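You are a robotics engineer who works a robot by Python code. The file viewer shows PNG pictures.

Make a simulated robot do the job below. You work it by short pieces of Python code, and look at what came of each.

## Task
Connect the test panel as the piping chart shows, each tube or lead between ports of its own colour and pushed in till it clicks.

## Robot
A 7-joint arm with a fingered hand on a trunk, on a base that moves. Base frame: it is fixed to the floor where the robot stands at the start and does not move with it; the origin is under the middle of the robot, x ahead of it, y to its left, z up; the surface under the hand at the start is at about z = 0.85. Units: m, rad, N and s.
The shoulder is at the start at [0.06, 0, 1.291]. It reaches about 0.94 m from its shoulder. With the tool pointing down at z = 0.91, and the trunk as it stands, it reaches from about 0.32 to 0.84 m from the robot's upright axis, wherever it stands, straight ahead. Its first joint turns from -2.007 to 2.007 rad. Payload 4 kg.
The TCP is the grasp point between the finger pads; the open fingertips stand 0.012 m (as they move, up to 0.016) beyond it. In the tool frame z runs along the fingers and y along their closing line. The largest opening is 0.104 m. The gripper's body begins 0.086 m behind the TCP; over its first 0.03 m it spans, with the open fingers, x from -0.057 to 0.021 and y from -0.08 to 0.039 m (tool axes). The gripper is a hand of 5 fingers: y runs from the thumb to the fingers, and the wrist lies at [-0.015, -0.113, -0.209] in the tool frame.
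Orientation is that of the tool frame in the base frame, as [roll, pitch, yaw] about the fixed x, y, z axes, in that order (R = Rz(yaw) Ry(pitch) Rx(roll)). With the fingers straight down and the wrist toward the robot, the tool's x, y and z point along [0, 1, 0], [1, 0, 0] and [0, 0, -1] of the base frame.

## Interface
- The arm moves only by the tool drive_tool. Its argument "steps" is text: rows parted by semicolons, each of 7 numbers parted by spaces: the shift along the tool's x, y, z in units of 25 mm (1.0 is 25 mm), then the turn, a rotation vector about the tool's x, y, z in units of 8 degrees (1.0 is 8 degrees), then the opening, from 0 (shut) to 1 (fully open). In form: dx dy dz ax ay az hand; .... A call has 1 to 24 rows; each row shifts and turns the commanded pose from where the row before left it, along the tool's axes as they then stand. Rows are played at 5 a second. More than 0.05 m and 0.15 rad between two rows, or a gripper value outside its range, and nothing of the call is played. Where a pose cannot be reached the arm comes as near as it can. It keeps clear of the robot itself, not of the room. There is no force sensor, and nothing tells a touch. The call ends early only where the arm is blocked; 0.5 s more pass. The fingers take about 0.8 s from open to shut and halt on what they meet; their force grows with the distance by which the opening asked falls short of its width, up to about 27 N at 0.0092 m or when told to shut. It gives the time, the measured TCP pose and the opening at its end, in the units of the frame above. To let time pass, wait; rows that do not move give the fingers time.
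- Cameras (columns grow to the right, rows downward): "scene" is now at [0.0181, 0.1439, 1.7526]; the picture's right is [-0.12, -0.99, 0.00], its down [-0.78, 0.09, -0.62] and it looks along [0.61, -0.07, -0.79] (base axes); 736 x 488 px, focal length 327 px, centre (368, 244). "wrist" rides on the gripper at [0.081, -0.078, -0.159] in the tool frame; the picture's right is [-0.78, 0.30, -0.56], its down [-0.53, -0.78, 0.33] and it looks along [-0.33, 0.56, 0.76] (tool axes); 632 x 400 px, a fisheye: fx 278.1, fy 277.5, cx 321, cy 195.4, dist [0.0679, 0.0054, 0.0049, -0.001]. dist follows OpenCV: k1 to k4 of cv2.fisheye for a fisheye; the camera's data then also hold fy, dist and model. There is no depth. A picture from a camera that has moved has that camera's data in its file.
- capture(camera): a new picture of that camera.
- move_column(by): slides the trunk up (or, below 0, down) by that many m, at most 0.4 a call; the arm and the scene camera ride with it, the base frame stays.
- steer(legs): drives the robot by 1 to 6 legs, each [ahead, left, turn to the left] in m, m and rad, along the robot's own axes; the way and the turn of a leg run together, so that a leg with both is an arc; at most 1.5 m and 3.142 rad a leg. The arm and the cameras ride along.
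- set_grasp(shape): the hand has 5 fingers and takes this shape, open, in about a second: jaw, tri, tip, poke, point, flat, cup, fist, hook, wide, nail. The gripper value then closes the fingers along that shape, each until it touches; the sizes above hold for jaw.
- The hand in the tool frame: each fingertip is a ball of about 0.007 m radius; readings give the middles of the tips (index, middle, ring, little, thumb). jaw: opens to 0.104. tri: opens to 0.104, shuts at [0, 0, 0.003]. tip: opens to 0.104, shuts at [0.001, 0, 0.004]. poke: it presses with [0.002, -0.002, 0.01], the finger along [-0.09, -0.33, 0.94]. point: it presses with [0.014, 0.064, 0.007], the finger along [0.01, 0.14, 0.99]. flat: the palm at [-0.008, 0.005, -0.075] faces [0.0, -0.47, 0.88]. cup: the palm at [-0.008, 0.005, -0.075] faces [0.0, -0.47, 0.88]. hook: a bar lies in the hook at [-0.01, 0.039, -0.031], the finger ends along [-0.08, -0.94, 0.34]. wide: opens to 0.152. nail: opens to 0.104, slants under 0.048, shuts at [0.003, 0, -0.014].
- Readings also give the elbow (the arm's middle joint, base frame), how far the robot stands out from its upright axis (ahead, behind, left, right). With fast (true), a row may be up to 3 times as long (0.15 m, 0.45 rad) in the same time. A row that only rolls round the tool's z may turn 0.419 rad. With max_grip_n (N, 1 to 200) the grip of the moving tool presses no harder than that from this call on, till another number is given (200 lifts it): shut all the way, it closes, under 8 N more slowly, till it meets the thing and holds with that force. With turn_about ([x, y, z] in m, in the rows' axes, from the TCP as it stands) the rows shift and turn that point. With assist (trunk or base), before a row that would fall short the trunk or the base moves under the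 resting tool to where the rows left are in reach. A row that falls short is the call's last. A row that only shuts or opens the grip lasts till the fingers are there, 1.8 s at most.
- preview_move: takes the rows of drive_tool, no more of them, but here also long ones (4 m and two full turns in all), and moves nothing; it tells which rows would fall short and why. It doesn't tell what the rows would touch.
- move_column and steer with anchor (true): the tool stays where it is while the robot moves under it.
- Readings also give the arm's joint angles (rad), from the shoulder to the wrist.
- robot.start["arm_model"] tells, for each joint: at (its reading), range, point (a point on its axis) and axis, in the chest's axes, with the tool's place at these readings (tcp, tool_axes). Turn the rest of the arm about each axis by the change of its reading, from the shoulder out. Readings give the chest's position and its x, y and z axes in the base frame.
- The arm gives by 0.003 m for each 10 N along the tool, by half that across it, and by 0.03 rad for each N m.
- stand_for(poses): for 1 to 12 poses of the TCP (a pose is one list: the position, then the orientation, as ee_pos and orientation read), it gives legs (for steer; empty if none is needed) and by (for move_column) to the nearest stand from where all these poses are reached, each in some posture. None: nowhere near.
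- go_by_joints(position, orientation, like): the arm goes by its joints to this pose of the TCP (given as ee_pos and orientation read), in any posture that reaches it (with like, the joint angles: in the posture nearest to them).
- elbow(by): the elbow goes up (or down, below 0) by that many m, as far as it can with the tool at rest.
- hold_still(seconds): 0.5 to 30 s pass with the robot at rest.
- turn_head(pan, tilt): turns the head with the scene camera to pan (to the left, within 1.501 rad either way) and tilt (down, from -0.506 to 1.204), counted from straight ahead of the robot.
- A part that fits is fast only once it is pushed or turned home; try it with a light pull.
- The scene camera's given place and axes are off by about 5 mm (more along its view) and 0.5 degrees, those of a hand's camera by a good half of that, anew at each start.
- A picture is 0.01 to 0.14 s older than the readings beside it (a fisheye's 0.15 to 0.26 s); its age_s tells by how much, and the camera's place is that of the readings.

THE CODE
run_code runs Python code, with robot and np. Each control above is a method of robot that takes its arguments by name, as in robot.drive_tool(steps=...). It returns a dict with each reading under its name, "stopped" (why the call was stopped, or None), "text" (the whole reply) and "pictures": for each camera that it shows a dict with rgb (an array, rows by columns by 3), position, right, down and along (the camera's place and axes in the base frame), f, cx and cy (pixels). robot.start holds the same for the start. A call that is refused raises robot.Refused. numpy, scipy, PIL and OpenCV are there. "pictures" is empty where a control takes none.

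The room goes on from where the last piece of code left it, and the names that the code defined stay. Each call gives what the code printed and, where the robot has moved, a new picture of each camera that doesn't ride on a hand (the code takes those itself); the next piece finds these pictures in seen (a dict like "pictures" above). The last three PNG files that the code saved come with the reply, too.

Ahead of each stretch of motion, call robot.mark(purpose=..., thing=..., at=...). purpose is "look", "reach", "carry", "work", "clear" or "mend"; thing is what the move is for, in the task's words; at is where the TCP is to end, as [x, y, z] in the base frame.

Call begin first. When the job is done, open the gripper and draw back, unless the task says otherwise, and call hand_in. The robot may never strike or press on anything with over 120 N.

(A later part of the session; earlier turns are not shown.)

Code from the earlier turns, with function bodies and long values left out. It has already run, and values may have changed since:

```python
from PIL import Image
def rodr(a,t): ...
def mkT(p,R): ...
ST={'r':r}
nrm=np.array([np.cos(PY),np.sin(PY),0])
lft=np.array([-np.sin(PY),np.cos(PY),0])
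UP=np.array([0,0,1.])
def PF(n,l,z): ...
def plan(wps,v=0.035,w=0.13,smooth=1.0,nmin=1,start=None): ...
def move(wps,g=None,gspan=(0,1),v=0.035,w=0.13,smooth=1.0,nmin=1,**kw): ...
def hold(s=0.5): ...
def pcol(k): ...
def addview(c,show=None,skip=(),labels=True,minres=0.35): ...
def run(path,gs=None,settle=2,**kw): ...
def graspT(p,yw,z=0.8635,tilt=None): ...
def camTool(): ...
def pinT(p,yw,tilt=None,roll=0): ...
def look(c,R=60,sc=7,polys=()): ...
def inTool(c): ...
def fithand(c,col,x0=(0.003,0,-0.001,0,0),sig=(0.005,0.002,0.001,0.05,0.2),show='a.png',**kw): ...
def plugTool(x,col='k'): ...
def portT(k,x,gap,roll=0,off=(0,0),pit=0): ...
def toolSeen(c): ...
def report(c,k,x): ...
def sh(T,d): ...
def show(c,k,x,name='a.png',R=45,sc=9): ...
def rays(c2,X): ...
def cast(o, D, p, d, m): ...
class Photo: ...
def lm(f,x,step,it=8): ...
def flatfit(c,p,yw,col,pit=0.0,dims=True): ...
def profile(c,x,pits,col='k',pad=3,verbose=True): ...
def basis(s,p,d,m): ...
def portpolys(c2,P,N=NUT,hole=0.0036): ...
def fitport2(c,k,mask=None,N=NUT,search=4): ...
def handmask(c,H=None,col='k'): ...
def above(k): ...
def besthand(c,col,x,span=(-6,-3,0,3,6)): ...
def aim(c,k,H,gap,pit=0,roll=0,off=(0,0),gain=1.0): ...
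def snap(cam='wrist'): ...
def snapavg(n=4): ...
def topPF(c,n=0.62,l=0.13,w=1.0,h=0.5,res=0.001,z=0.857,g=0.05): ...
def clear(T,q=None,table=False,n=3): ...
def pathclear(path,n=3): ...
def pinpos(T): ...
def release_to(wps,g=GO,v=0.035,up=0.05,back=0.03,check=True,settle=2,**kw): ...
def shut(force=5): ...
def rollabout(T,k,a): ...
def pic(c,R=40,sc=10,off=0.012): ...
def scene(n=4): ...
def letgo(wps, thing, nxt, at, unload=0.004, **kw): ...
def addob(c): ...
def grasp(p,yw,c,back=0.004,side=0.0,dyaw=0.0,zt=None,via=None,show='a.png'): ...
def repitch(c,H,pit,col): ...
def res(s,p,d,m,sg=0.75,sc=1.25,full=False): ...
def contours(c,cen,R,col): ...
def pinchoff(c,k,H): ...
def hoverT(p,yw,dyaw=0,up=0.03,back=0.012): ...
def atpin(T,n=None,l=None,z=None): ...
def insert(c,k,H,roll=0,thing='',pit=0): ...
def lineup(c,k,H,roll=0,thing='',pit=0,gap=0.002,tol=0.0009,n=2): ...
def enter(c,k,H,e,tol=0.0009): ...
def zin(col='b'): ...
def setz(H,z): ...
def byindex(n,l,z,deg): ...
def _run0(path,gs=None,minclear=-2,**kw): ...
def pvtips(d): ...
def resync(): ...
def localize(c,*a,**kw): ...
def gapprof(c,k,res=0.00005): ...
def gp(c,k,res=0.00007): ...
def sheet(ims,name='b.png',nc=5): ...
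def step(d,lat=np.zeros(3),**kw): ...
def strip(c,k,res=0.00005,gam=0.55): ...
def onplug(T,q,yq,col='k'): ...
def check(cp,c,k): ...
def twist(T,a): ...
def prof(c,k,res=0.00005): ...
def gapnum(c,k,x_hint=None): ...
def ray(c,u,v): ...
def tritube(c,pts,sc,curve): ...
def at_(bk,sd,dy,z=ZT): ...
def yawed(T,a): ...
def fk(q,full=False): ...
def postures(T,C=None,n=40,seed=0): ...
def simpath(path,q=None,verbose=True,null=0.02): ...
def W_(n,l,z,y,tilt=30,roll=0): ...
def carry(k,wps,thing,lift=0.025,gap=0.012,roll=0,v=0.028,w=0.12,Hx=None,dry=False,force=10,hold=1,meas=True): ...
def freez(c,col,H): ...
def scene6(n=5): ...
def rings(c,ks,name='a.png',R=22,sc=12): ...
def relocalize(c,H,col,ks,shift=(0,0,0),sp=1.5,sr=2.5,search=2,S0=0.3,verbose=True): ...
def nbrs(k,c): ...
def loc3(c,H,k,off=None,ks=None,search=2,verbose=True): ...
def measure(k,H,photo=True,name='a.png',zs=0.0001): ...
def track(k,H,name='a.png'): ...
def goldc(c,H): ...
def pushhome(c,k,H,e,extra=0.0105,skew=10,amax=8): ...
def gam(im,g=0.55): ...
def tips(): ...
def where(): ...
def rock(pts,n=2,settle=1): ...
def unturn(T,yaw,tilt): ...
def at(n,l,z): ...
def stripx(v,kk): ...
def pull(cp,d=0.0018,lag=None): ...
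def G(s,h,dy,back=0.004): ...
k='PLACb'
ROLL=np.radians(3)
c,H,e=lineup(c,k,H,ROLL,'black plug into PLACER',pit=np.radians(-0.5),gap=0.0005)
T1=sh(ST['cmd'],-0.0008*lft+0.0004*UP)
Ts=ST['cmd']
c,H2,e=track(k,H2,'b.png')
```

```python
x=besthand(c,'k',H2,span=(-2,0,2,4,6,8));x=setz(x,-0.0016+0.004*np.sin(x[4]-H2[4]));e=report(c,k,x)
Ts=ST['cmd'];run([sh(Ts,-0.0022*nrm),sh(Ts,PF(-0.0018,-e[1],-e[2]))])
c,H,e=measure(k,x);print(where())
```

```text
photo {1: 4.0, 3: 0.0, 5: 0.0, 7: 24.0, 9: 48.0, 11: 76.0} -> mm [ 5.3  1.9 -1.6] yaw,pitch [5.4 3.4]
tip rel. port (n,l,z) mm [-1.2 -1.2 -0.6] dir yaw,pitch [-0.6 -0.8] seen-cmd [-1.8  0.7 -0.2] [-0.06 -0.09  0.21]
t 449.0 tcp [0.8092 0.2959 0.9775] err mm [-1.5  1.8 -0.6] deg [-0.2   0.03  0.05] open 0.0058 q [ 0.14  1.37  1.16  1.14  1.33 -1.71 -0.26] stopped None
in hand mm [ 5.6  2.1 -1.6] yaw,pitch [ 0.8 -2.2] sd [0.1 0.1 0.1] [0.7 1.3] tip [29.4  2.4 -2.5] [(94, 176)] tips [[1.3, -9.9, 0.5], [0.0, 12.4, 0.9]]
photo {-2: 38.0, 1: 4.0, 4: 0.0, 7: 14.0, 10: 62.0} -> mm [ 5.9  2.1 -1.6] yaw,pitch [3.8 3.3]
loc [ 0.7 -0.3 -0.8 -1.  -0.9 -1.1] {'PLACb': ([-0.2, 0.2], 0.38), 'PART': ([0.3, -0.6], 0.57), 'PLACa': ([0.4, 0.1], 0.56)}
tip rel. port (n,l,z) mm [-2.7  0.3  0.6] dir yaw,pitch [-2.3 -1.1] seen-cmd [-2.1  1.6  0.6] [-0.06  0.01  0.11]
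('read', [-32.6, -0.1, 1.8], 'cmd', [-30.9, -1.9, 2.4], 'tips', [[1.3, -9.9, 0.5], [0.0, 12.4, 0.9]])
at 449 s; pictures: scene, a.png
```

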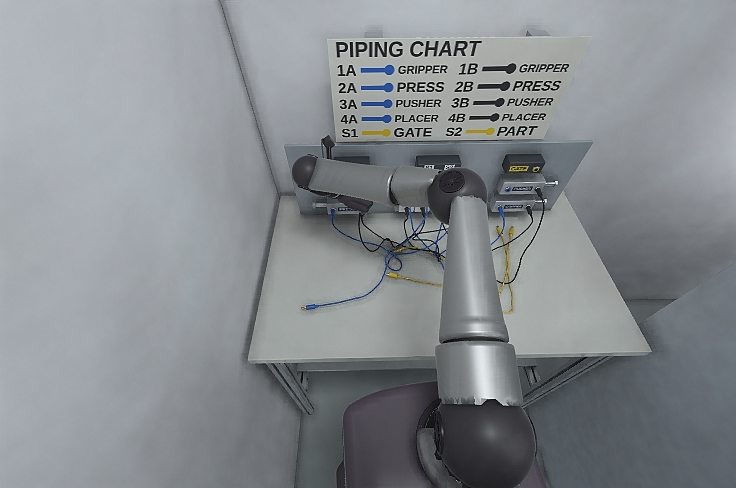

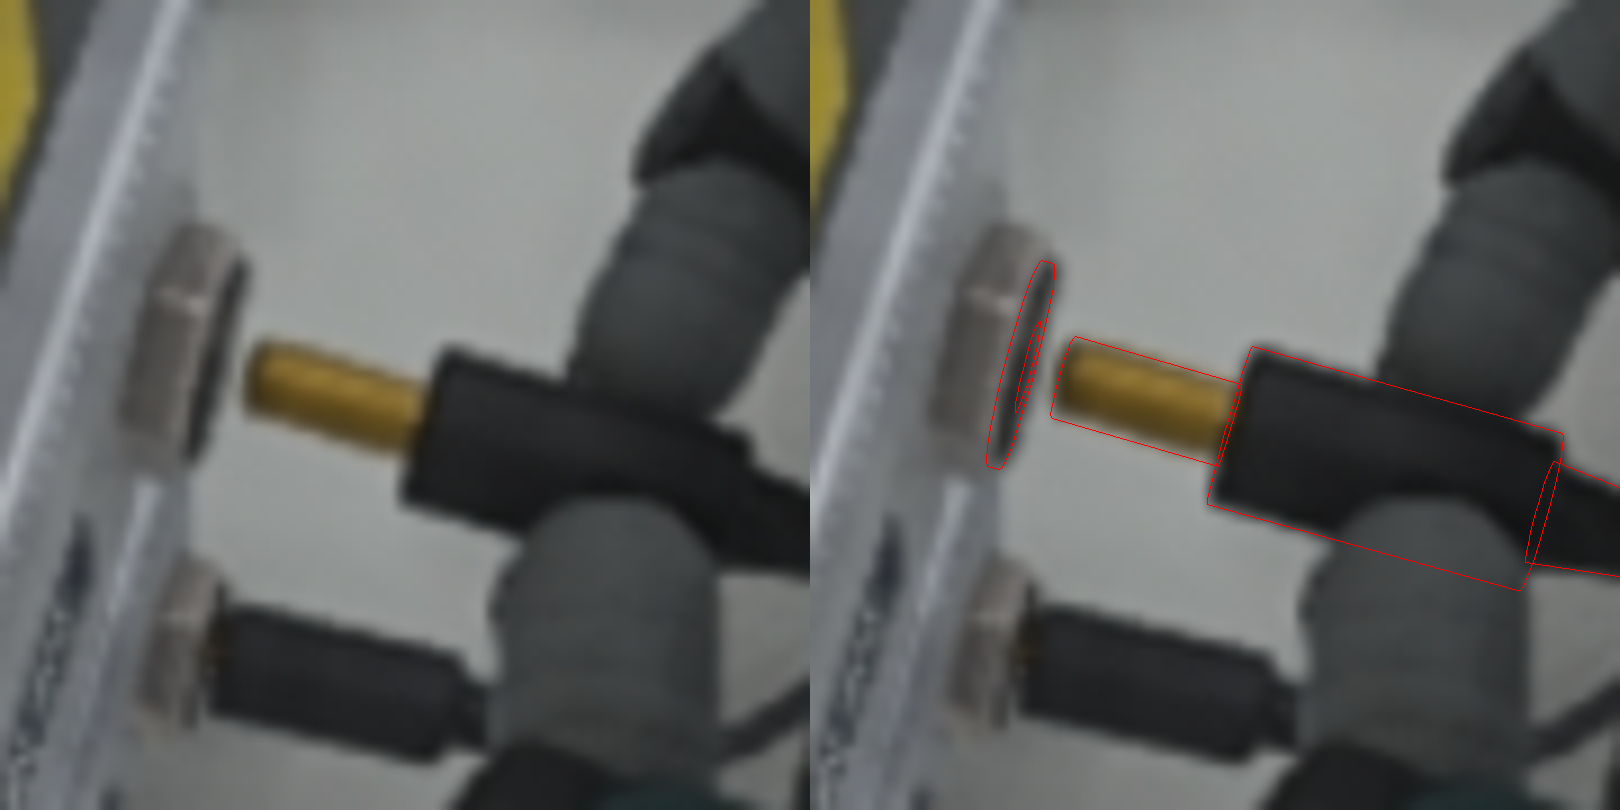

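```python
robot.mark(purpose='work',thing='black plug into PLACER',at=sh(ST['cmd'],0.015*nrm)[:3,3].tolist())
T1=sh(ST['cmd'],PF(0.001,0,-0.0005))
run([T1]+plan([sh(T1,0.0052*nrm)],v=0.0018,start=T1))
c,H2,e=track(k,H,'b.png');print(np.round(pinchoff(c,k,H2)*1000,1),where());strip(c,k).save('a.png')
```

```text
t 450.7 tcp [0.8125 0.2945 0.9758] err mm [-4.4  1.  -1.8] deg [-0.2   0.03  0.11] open 0.0059 q [ 0.13  1.38  1.16  1.12  1.33 -1.7  -0.28] stopped None
in hand mm [ 4.3  1.8 -1.6] yaw,pitch [5.1 3.3] sd [0.1 0.1 0.1] [0.3 0.2] tip [28.1  3.9 -0.2] [(86, 163)] tips [[1.3, -9.9, 0.5], [-0.8, 12.1, 0.9]]
loc [ 1.6 -0.2 -0.4 -1.1  0.7 -1.5] {'PLACb': ([-0.2, 0.3], 0.34), 'PART': ([0.3, -0.8], 0.52), 'PLACa': ([0.5, -0.1], 0.56)}
tip rel. port (n,l,z) mm [-0.9  0.6 -0.2] dir yaw,pitch [-1.  -1.2] seen-cmd [-4.9  1.4  0.2] [-0.06  0.07  0.14]
[-29.6   1.1   0.4] ('read', [-29.2, -1.2, 0.1], 'cmd', [-24.7, -1.9, 1.9], 'tips', [[1.3, -9.9, 0.5], [-0.8, 12.1, 0.9]])
at 451 s; pictures: scene, b.png, a.png
```

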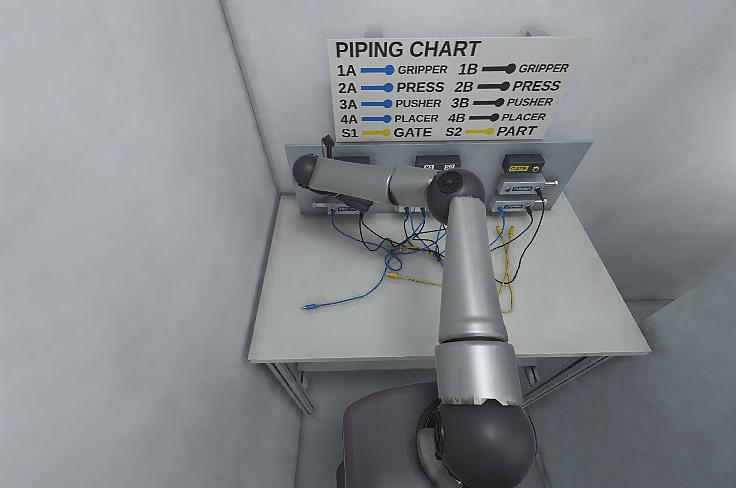

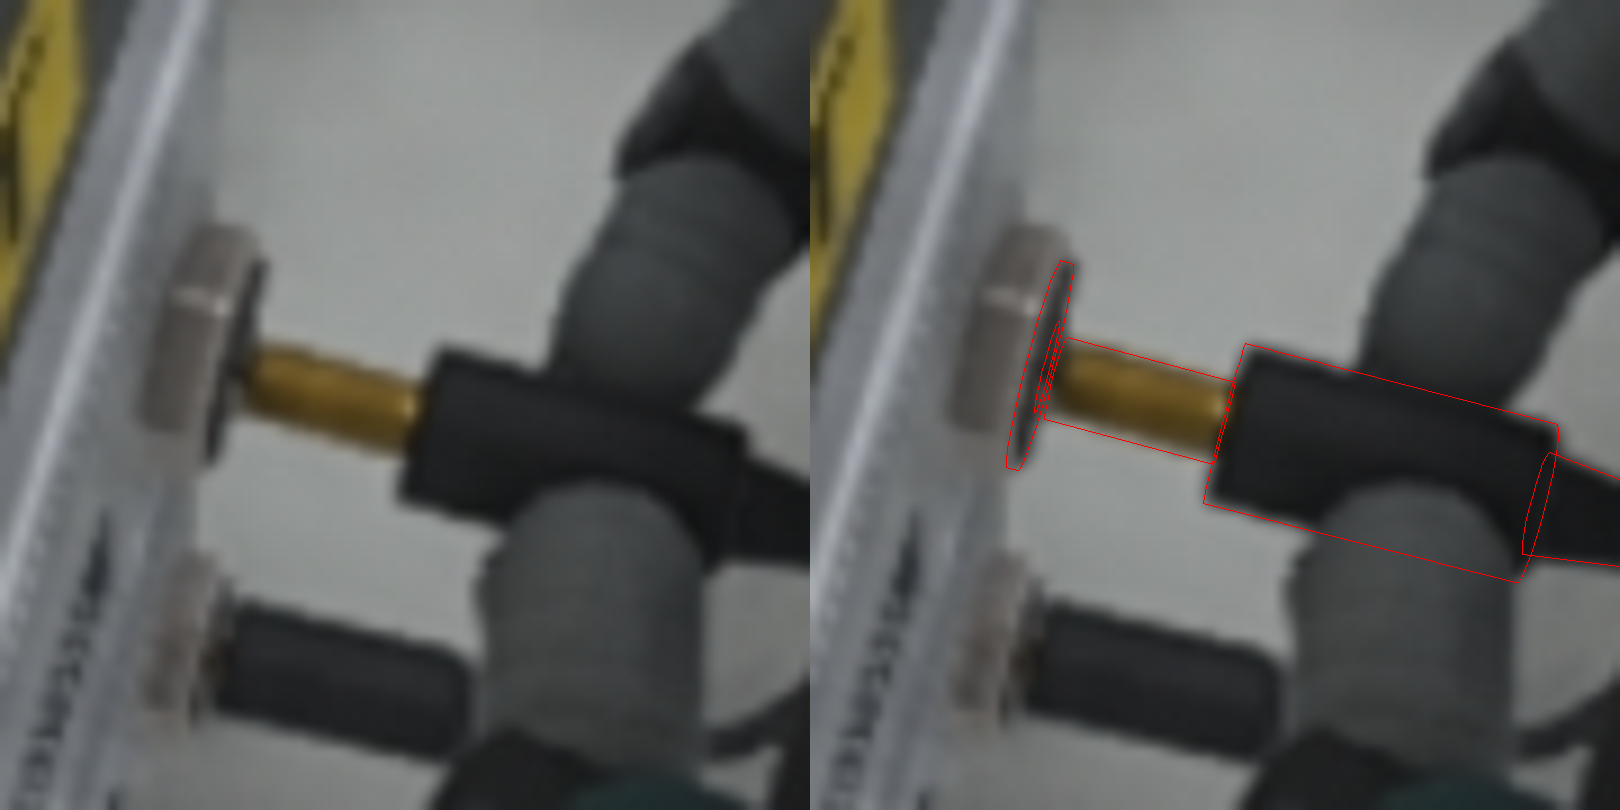

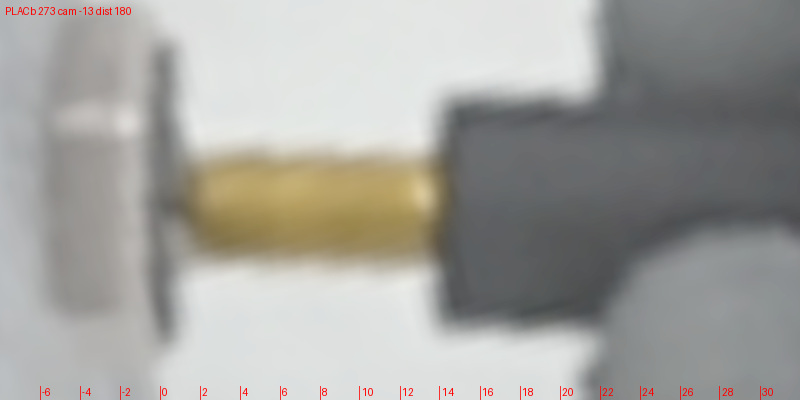

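```python
import inspect
print(k,H2,where(),ST.keys())
```

```text
PLACb [ 0.0043  0.0018 -0.0016  0.0893  0.0571] ('read', [-29.2, -1.2, 0.1], 'cmd', [-24.7, -1.9, 1.9], 'tips', [[1.3, -9.9, 0.5], [-0.8, 12.1, 0.9]]) dict_keys(['r', 'g', 'cmd', 'off', 'seenoff'])
at 451 s; pictures: none, as the robot has not moved
```

```python
c=snapavg();Image.fromarray(c['rgb'].astype(np.uint8)).resize((1264,800),Image.LANCZOS).save('b.png');show(c,k,H2,'a.png');print(c['id'],where())
```

```text
274 ('read', [-29.2, -1.2, 0.1], 'cmd', [-24.7, -1.9, 1.9], 'tips', [[1.3, -9.9, 0.5], [-0.8, 12.1, 0.9]])
at 451 s; pictures: b.png, a.png
```

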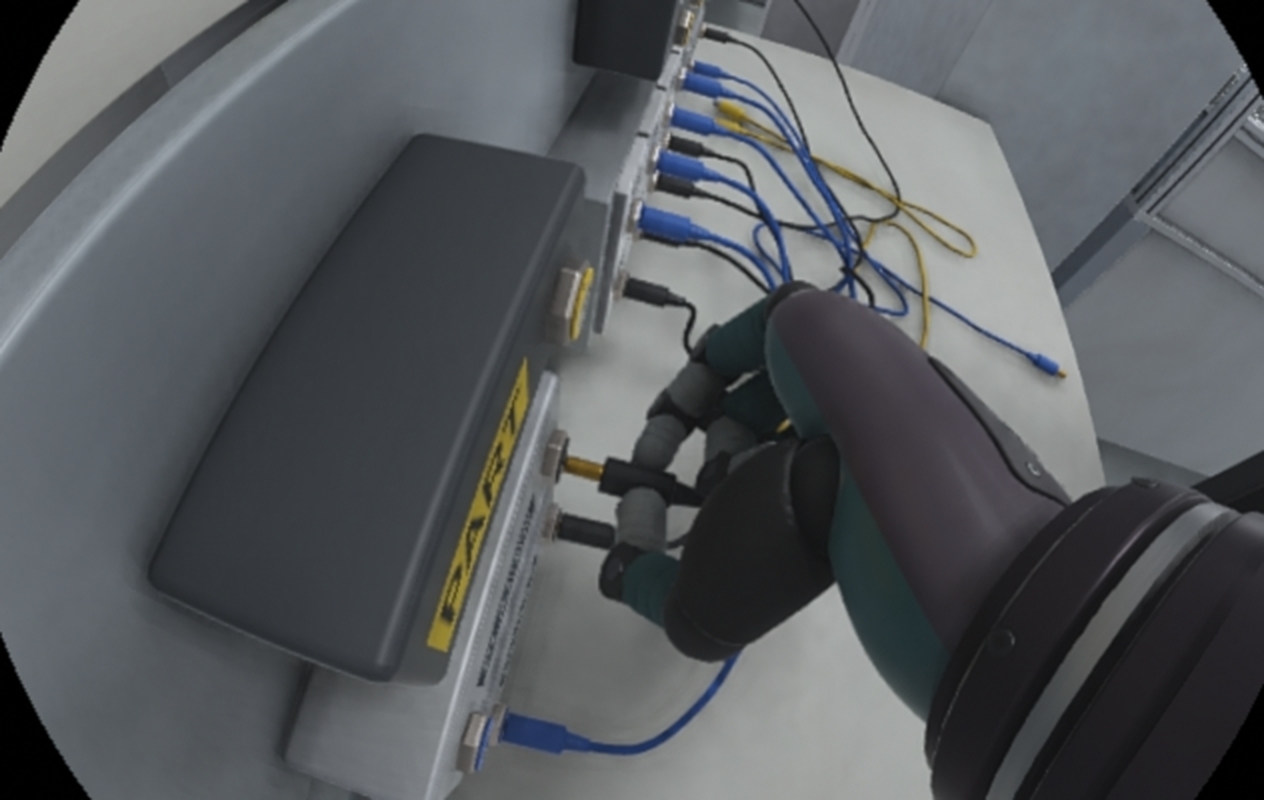

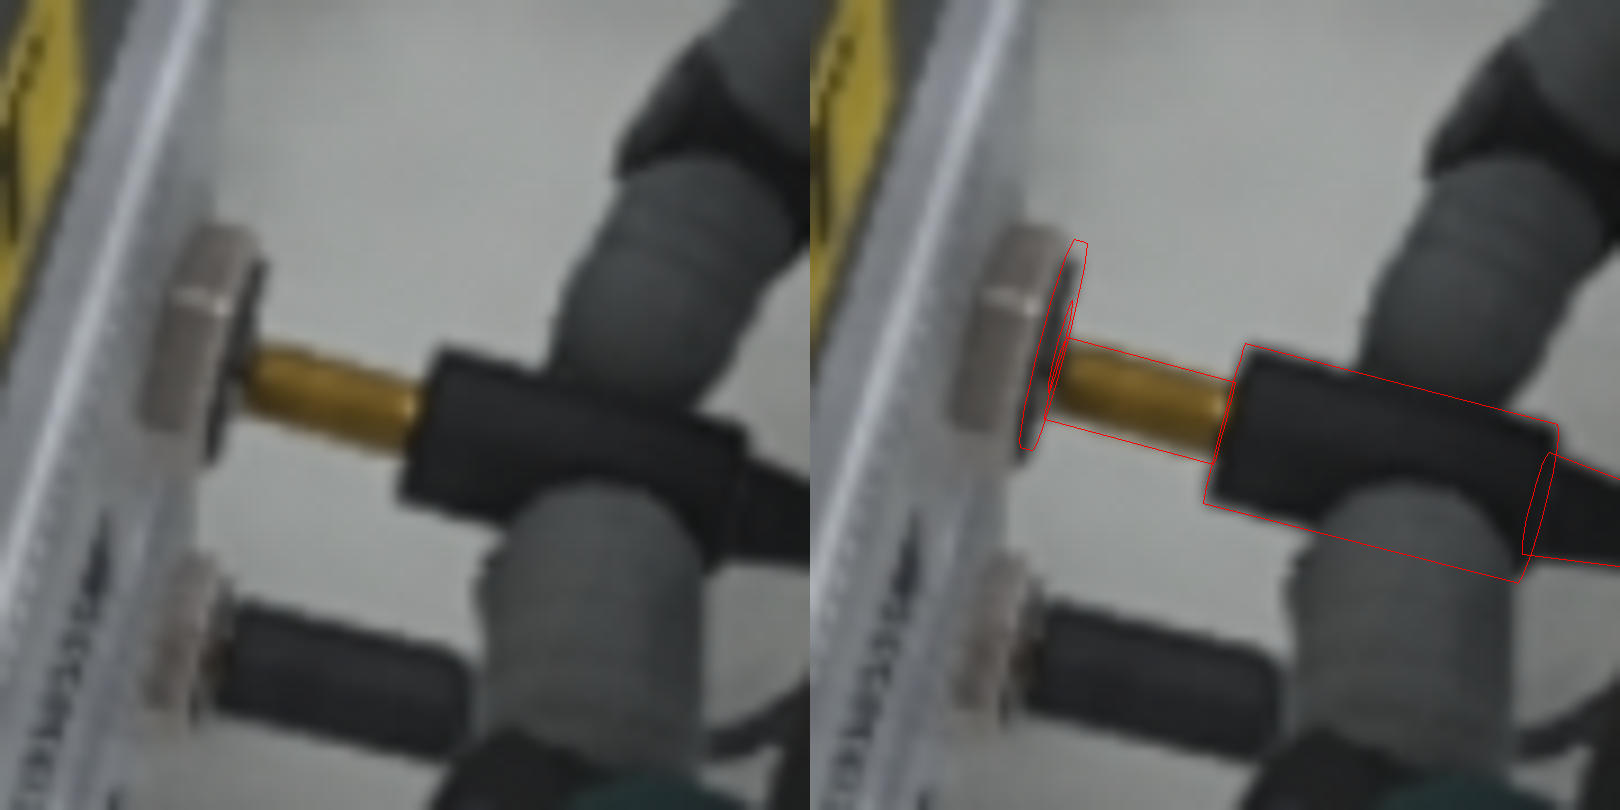

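```python
robot.mark(purpose='mend',thing='black tube plug into PLACER black port',at=sh(ST['cmd'],-0.0045*nrm)[:3,3].tolist())
Ta=sh(ST['cmd'],-0.0042*nrm);Tb=sh(Ta,-0.0008*lft+0.0002*UP)
move([Ta,Tb],v=0.004,smooth=0.3,minclear=-9)
c,H3,e=measure(k,H2);print(where())
```

```text
t 451.9 tcp [0.8111 0.2937 0.9775] err mm [-1.5  0.6 -0.3] deg [-0.2   0.03  0.11] open 0.0053 q [ 0.14  1.37  1.16  1.14  1.33 -1.71 -0.27] stopped None
in hand mm [ 5.5  2.1 -1.6] yaw,pitch [-1.8 -0.2] sd [0.1 0.1 0.1] [0.7 1.5] tip [29.4  1.4 -1.7] [(85, 187)] tips [[1.8, -8.3, 0.9], [1.2, 12.4, 1.1]]
photo {0: 18.0, 3: 2.0, 6: 0.0, 9: 21.0, 12: 69.0} -> mm [ 5.8  2.  -1.6] yaw,pitch [1.4 4.5]
loc [-0.5 -0.4 -0.  -0.5 -1.7 -0.8] {'PLACb': ([-0.2, 0.4], 0.39), 'PART': ([0.1, -0.6], 0.55), 'PLACa': ([0.4, -0.3], 0.6)}
tip rel. port (n,l,z) mm [-1.4 -2.1  0.4] dir yaw,pitch [-4.7  0.1] seen-cmd [-2.6  1.   0.2] [-0.09 -0.05  0.18]
('read', [-30.5, -2.2, 1.8], 'cmd', [-28.9, -2.7, 2.1], 'tips', [[1.8, -8.3, 0.9], [1.2, 12.4, 1.1]])
at 452 s; pictures: scene, a.png
```

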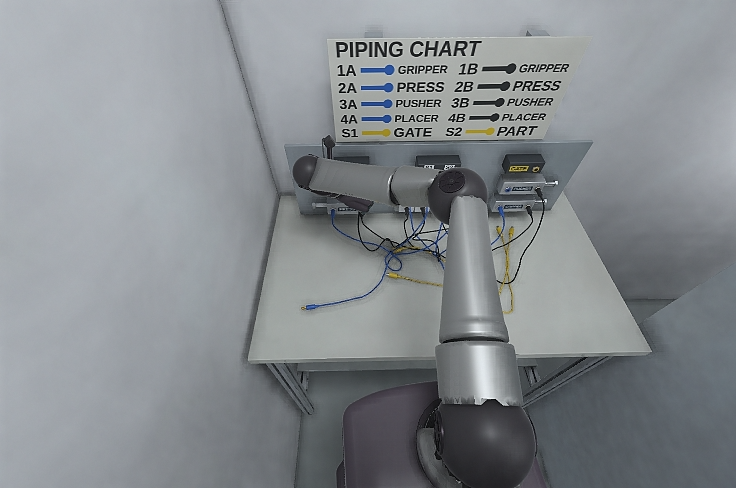

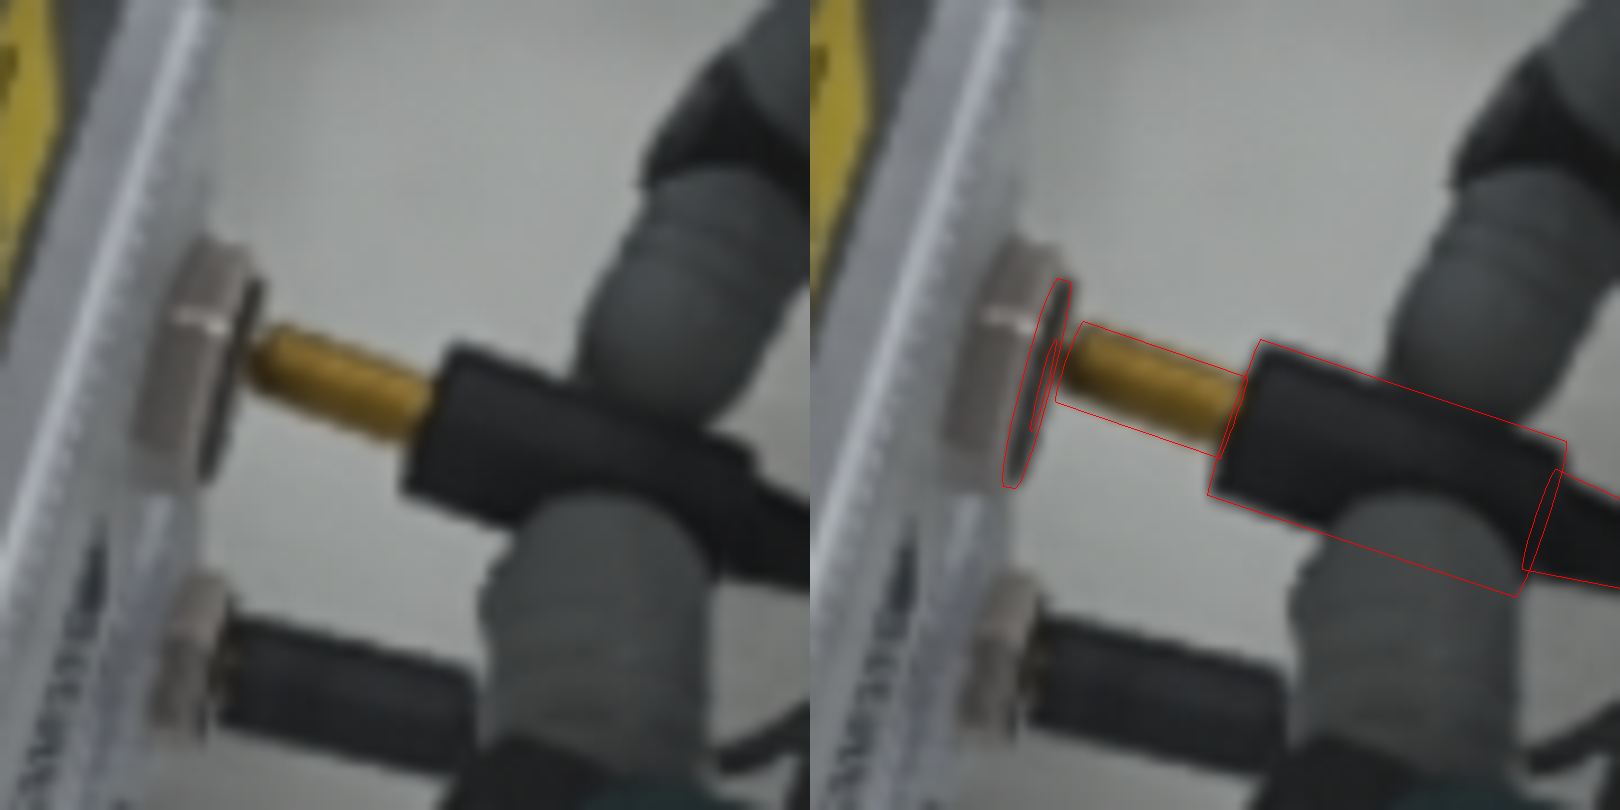

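```python
def abouttip(T,H,k,axis,a):
    tip,_=plugTool(H,pcol(k));P=T[:3,:3]@tip+T[:3,3];R=rodr(axis,a)@T[:3,:3];return mkT(P-R@tip,R)
H2=H3
Tb=sh(abouttip(ST['cmd'],H2,k,UP,np.radians(2.0)),0.0020*lft-0.0002*UP-0.0003*nrm)
move([Tb],v=0.003,w=0.03,minclear=-9)
c,H3,e=track(k,H2);print(where())
```

```text
t 452.8 tcp [0.8102 0.2943 0.9778] err mm [-2.2  0.1  0.2] deg [-0.35  0.11 -0.19] open 0.0054 q [ 0.15  1.37  1.16  1.15  1.32 -1.69 -0.29] stopped None
in hand mm [ 5.6  2.1 -1.6] yaw,pitch [-0.   4.5] sd [0.1 0.1 0.1] [0.3 0.2] tip [29.5  2.   0.3] [(82, 182)] tips [[1.8, -8.3, 0.9], [1.2, 12.4, 1.1]]
loc [-0.  -0.3 -0.4 -1.  -0.9  0.2] {'PLACb': ([-0.1, 0.2], 0.3), 'PART': ([0.2, -0.4], 0.55), 'PLACa': ([0.0, -0.1], 0.54)}
tip rel. port (n,l,z) mm [-1.2 -1.1  0.5] dir yaw,pitch [-4.4 -0.1] seen-cmd [-1.9  0.7  0.5] [-0.11 -0.   -0.13]
('read', [-31.5, -1.7, 2.1], 'cmd', [-29.2, -1.7, 1.9], 'tips', [[1.8, -8.3, 0.9], [1.2, 12.4, 1.1]])
at 453 s; pictures: scene, a.png
```

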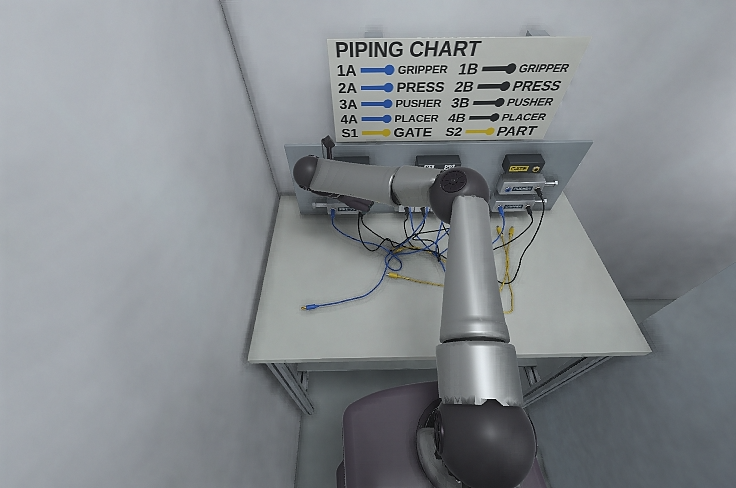

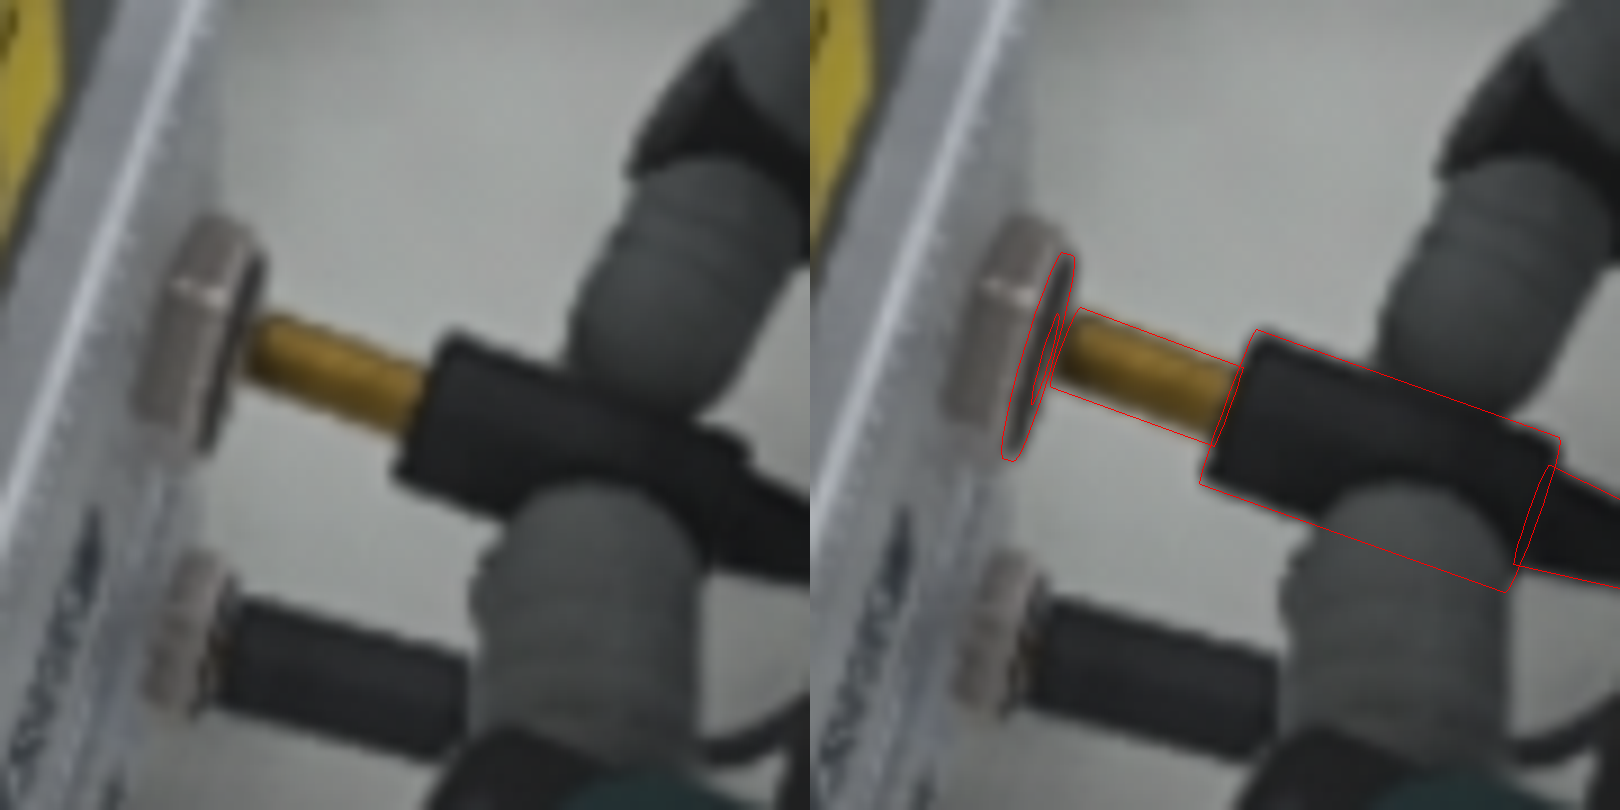

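```python
H2=H3
move([sh(ST['cmd'],0.0011*lft-0.0003*UP)],v=0.003,minclear=-9)
c,H3,e=track(k,H2);print(where())
```

```text
t 453.5 tcp [0.8107 0.2955 0.9775] err mm [-1.8  0.2  0.2] deg [-0.35  0.11 -0.3 ] open 0.0054 q [ 0.14  1.37  1.16  1.15  1.32 -1.69 -0.28] stopped None
in hand mm [ 5.8  2.1 -1.6] yaw,pitch [-0.1  4.5] sd [0.1 0.1 0.1] [0.3 0.2] tip [29.6  2.   0.3] [(87, 176)] tips [[1.8, -8.3, 0.9], [1.2, 12.4, 1.1]]
loc [ 0.3  0.3 -0.1 -1.1 -0.3 -0.6] {'PLACb': ([-0.1, 0.2], 0.28), 'PART': ([0.1, -0.2], 0.56), 'PLACa': ([0.2, -0.1], 0.54)}
tip rel. port (n,l,z) mm [-1.2 -0.1 -0.1] dir yaw,pitch [-4.5 -0.1] seen-cmd [-2.1  0.6  0.3] [-0.17  0.03 -0.12]
('read', [-31.1, -0.5, 1.8], 'cmd', [-29.2, -0.6, 1.6], 'tips', [[1.8, -8.3, 0.9], [1.2, 12.4, 1.1]])
at 454 s; pictures: scene, a.png
```

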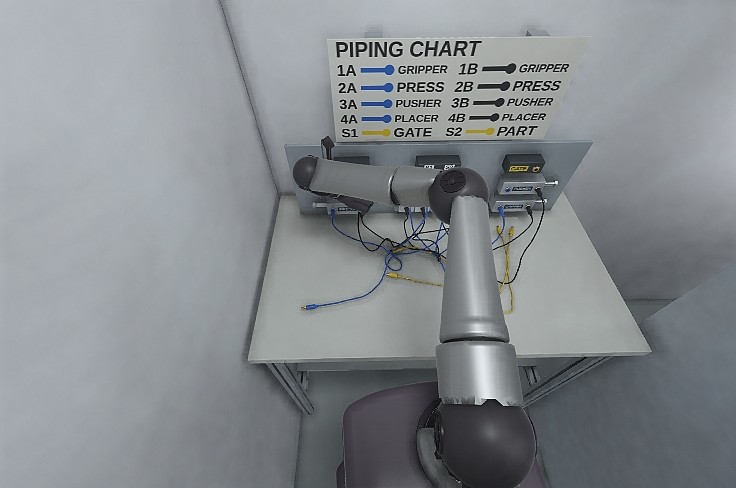

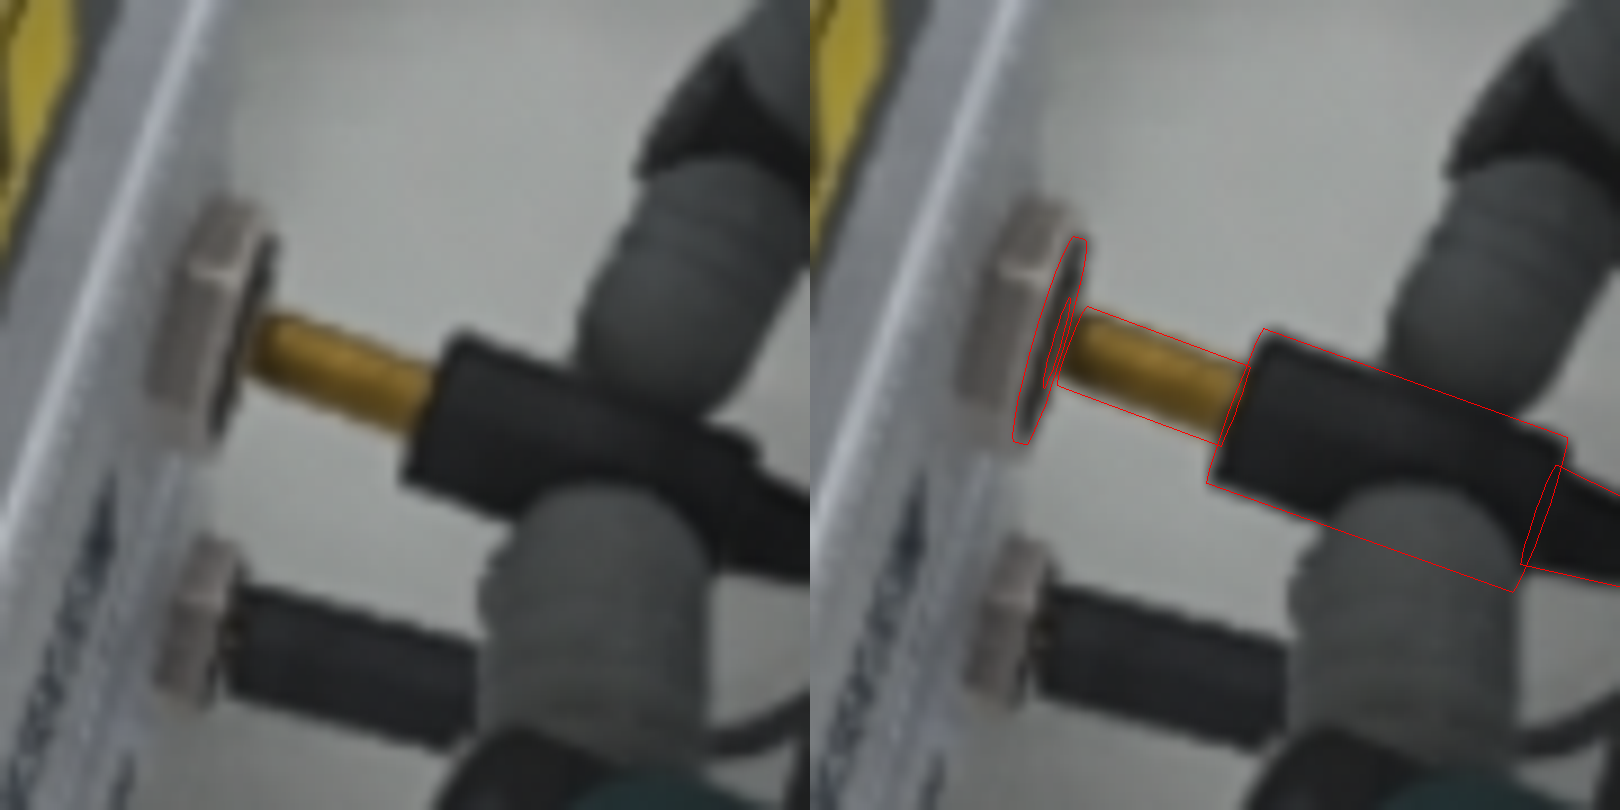

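```python
H2=H3
robot.mark(purpose='work',thing='black tube plug into PLACER black port',at=sh(ST['cmd'],0.012*nrm)[:3,3].tolist())
run(plan([sh(ST['cmd'],0.0045*nrm-0.0002*lft)],v=0.002),minclear=-9)
c,H3,e=track(k,H2);print(where())
```

```text
t 454.9 tcp [0.813  0.2953 0.9777] err mm [-4.   0.6  0.4] deg [-0.33  0.22 -0.3 ] open 0.0063 q [ 0.14  1.37  1.16  1.13  1.32 -1.69 -0.3 ] stopped None
in hand mm [ 3.8  1.4 -1.6] yaw,pitch [4.2 4.4] sd [0.1 0.1 0.1] [0.3 0.2] tip [27.6  3.2  0.3] [(82, 160)] tips [[1.6, -10.1, 0.9], [-2.1, 11.2, 1.0]]
loc [ 0.9 -0.  -0.6 -1.5  0.2 -0.4] {'PLACb': ([-0.1, 0.2], 0.31), 'PART': ([0.3, -0.5], 0.56), 'PLACa': ([0.1, -0.0], 0.53)}
tip rel. port (n,l,z) mm [-0.7  1.1  0.8] dir yaw,pitch [-0.2 -0.1] seen-cmd [-4.2  0.7  1. ] [-0.12  0.12 -0.19]
('read', [-28.7, -0.5, 2.0], 'cmd', [-24.7, -0.8, 1.6], 'tips', [[1.6, -10.1, 0.9], [-2.1, 11.2, 1.0]])
at 455 s; pictures: scene, a.png
```

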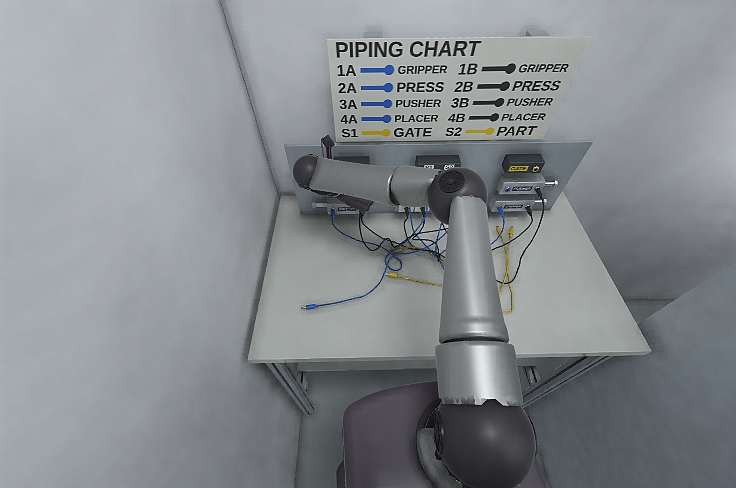

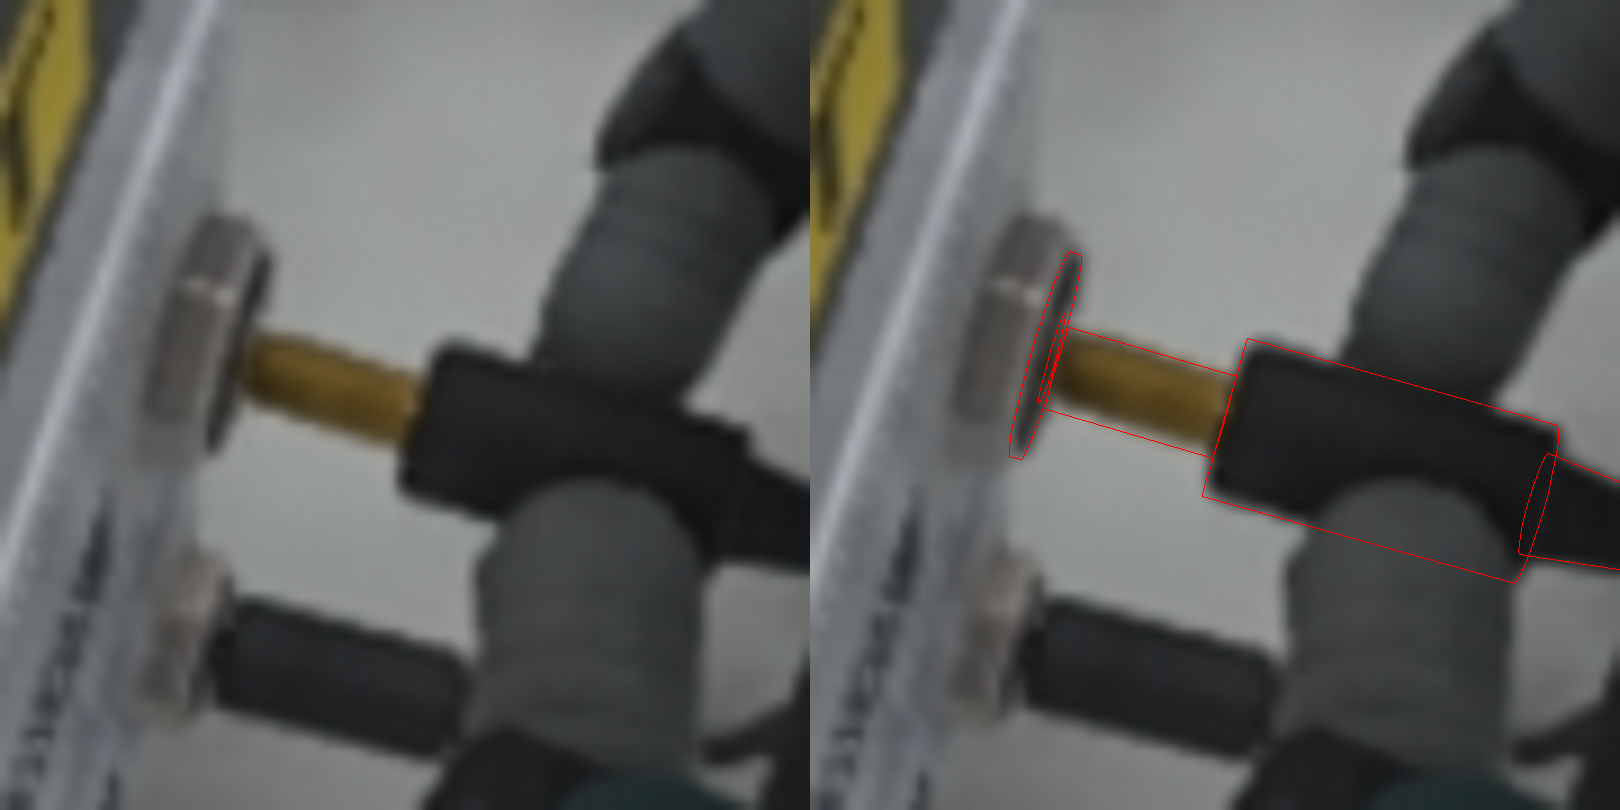

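```python
robot.mark(purpose='mend',thing='black tube plug into PLACER black port',at=sh(ST['cmd'],-0.0045*nrm)[:3,3].tolist())
Ta=sh(ST['cmd'],-0.0046*nrm);Tb=sh(Ta,-0.0005*lft-0.0014*UP)
move([Ta,Tb],v=0.004,smooth=0.3,minclear=-9)
c,H3,e=measure(k,H2);print(where())
```

```text
t 456.2 tcp [0.8123 0.2943 0.9747] err mm [-0.1 -0.3 -1.2] deg [-0.33  0.22 -0.3 ] open 0.0055 q [ 0.14  1.37  1.15  1.15  1.32 -1.69 -0.28] stopped None
in hand mm [ 4.3  1.9 -1.6] yaw,pitch [-2.8 -3.1] sd [0.1 0.1 0.1] [0.7 1.3] tip [28.1  0.8 -2.9] [(90, 176)] tips [[1.6, -10.1, 0.9], [-0.8, 12.3, 0.2]]
photo {-3: 37.0, 0: 12.0, 3: 0.0, 6: 3.0, 9: 50.0} -> mm [ 4.7  1.9 -1.6] yaw,pitch [1.  3.5]
loc [-0.5 -0.7 -0.4 -0.2 -1.5  0.5] {'PLACb': ([-0.1, 0.2], 0.31), 'PART': ([0.2, -0.5], 0.57), 'PLACa': ([0.0, -0.2], 0.54)}
tip rel. port (n,l,z) mm [-1.6 -0.7 -1.6] dir yaw,pitch [-3.4 -1.1] seen-cmd [-1.3  0.4  0.5] [-0.15  0.01 -0.15]
('read', [-29.3, -1.5, -1.0], 'cmd', [-29.3, -1.3, 0.2], 'tips', [[1.6, -10.1, 0.9], [-0.8, 12.3, 0.2]])
at 456 s; pictures: scene, a.png
```

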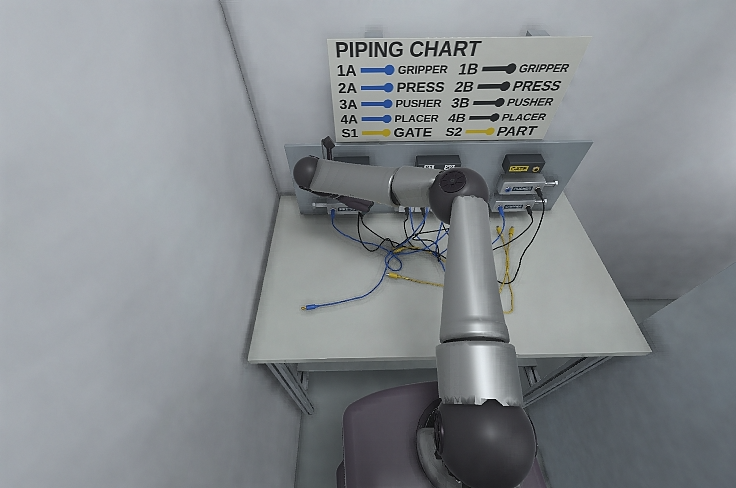

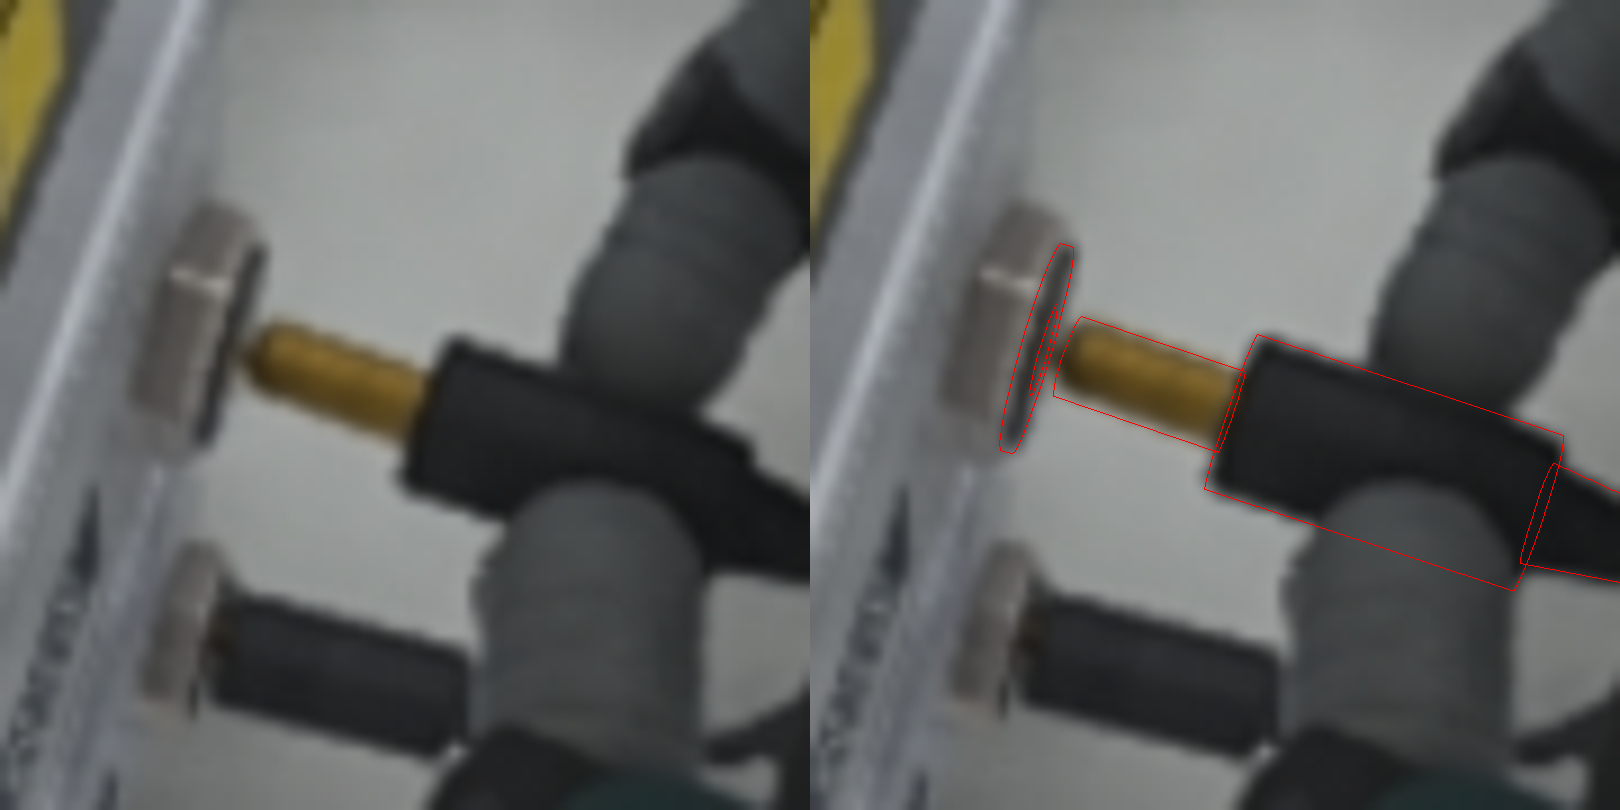

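```python
H2=H3
robot.mark(purpose='work',thing='black tube plug into PLACER black port',at=sh(ST['cmd'],0.012*nrm)[:3,3].tolist())
run(plan([sh(ST['cmd'],0.0045*nrm-0.0002*lft)],v=0.002),minclear=-9)
c,H3,e=track(k,H2);print(where())
```

```text
t 457.5 tcp [0.8143 0.2936 0.9768] err mm [-2.5 -0.4  0.9] deg [-0.33  0.22 -0.3 ] open 0.0057 q [ 0.14  1.37  1.15  1.13  1.32 -1.69 -0.3 ] stopped None
in hand mm [ 3.3  1.9 -1.6] yaw,pitch [2.8 3.4] sd [0.1 0.1 0.1] [0.3 0.2] tip [27.1  3.  -0.2] [(79, 159)] tips [[2.4, -9.3, 0.5], [-1.7, 10.6, 1.0]]
loc [ 1.4  0.1 -0.6 -1.8  0.3 -0.4] {'PLACb': ([-0.2, 0.3], 0.32), 'PART': ([0.4, -0.6], 0.58), 'PLACa': ([0.2, -0.0], 0.57)}
tip rel. port (n,l,z) mm [-0.9  0.  -0.9] dir yaw,pitch [-1.6 -1.2] seen-cmd [-3.7  0.5  1.1] [-0.09  0.13 -0.21]
('read', [-27.3, -2.1, 1.1], 'cmd', [-24.8, -1.5, 0.2], 'tips', [[2.4, -9.3, 0.5], [-1.7, 10.6, 1.0]])
at 457 s; pictures: scene, a.png
```

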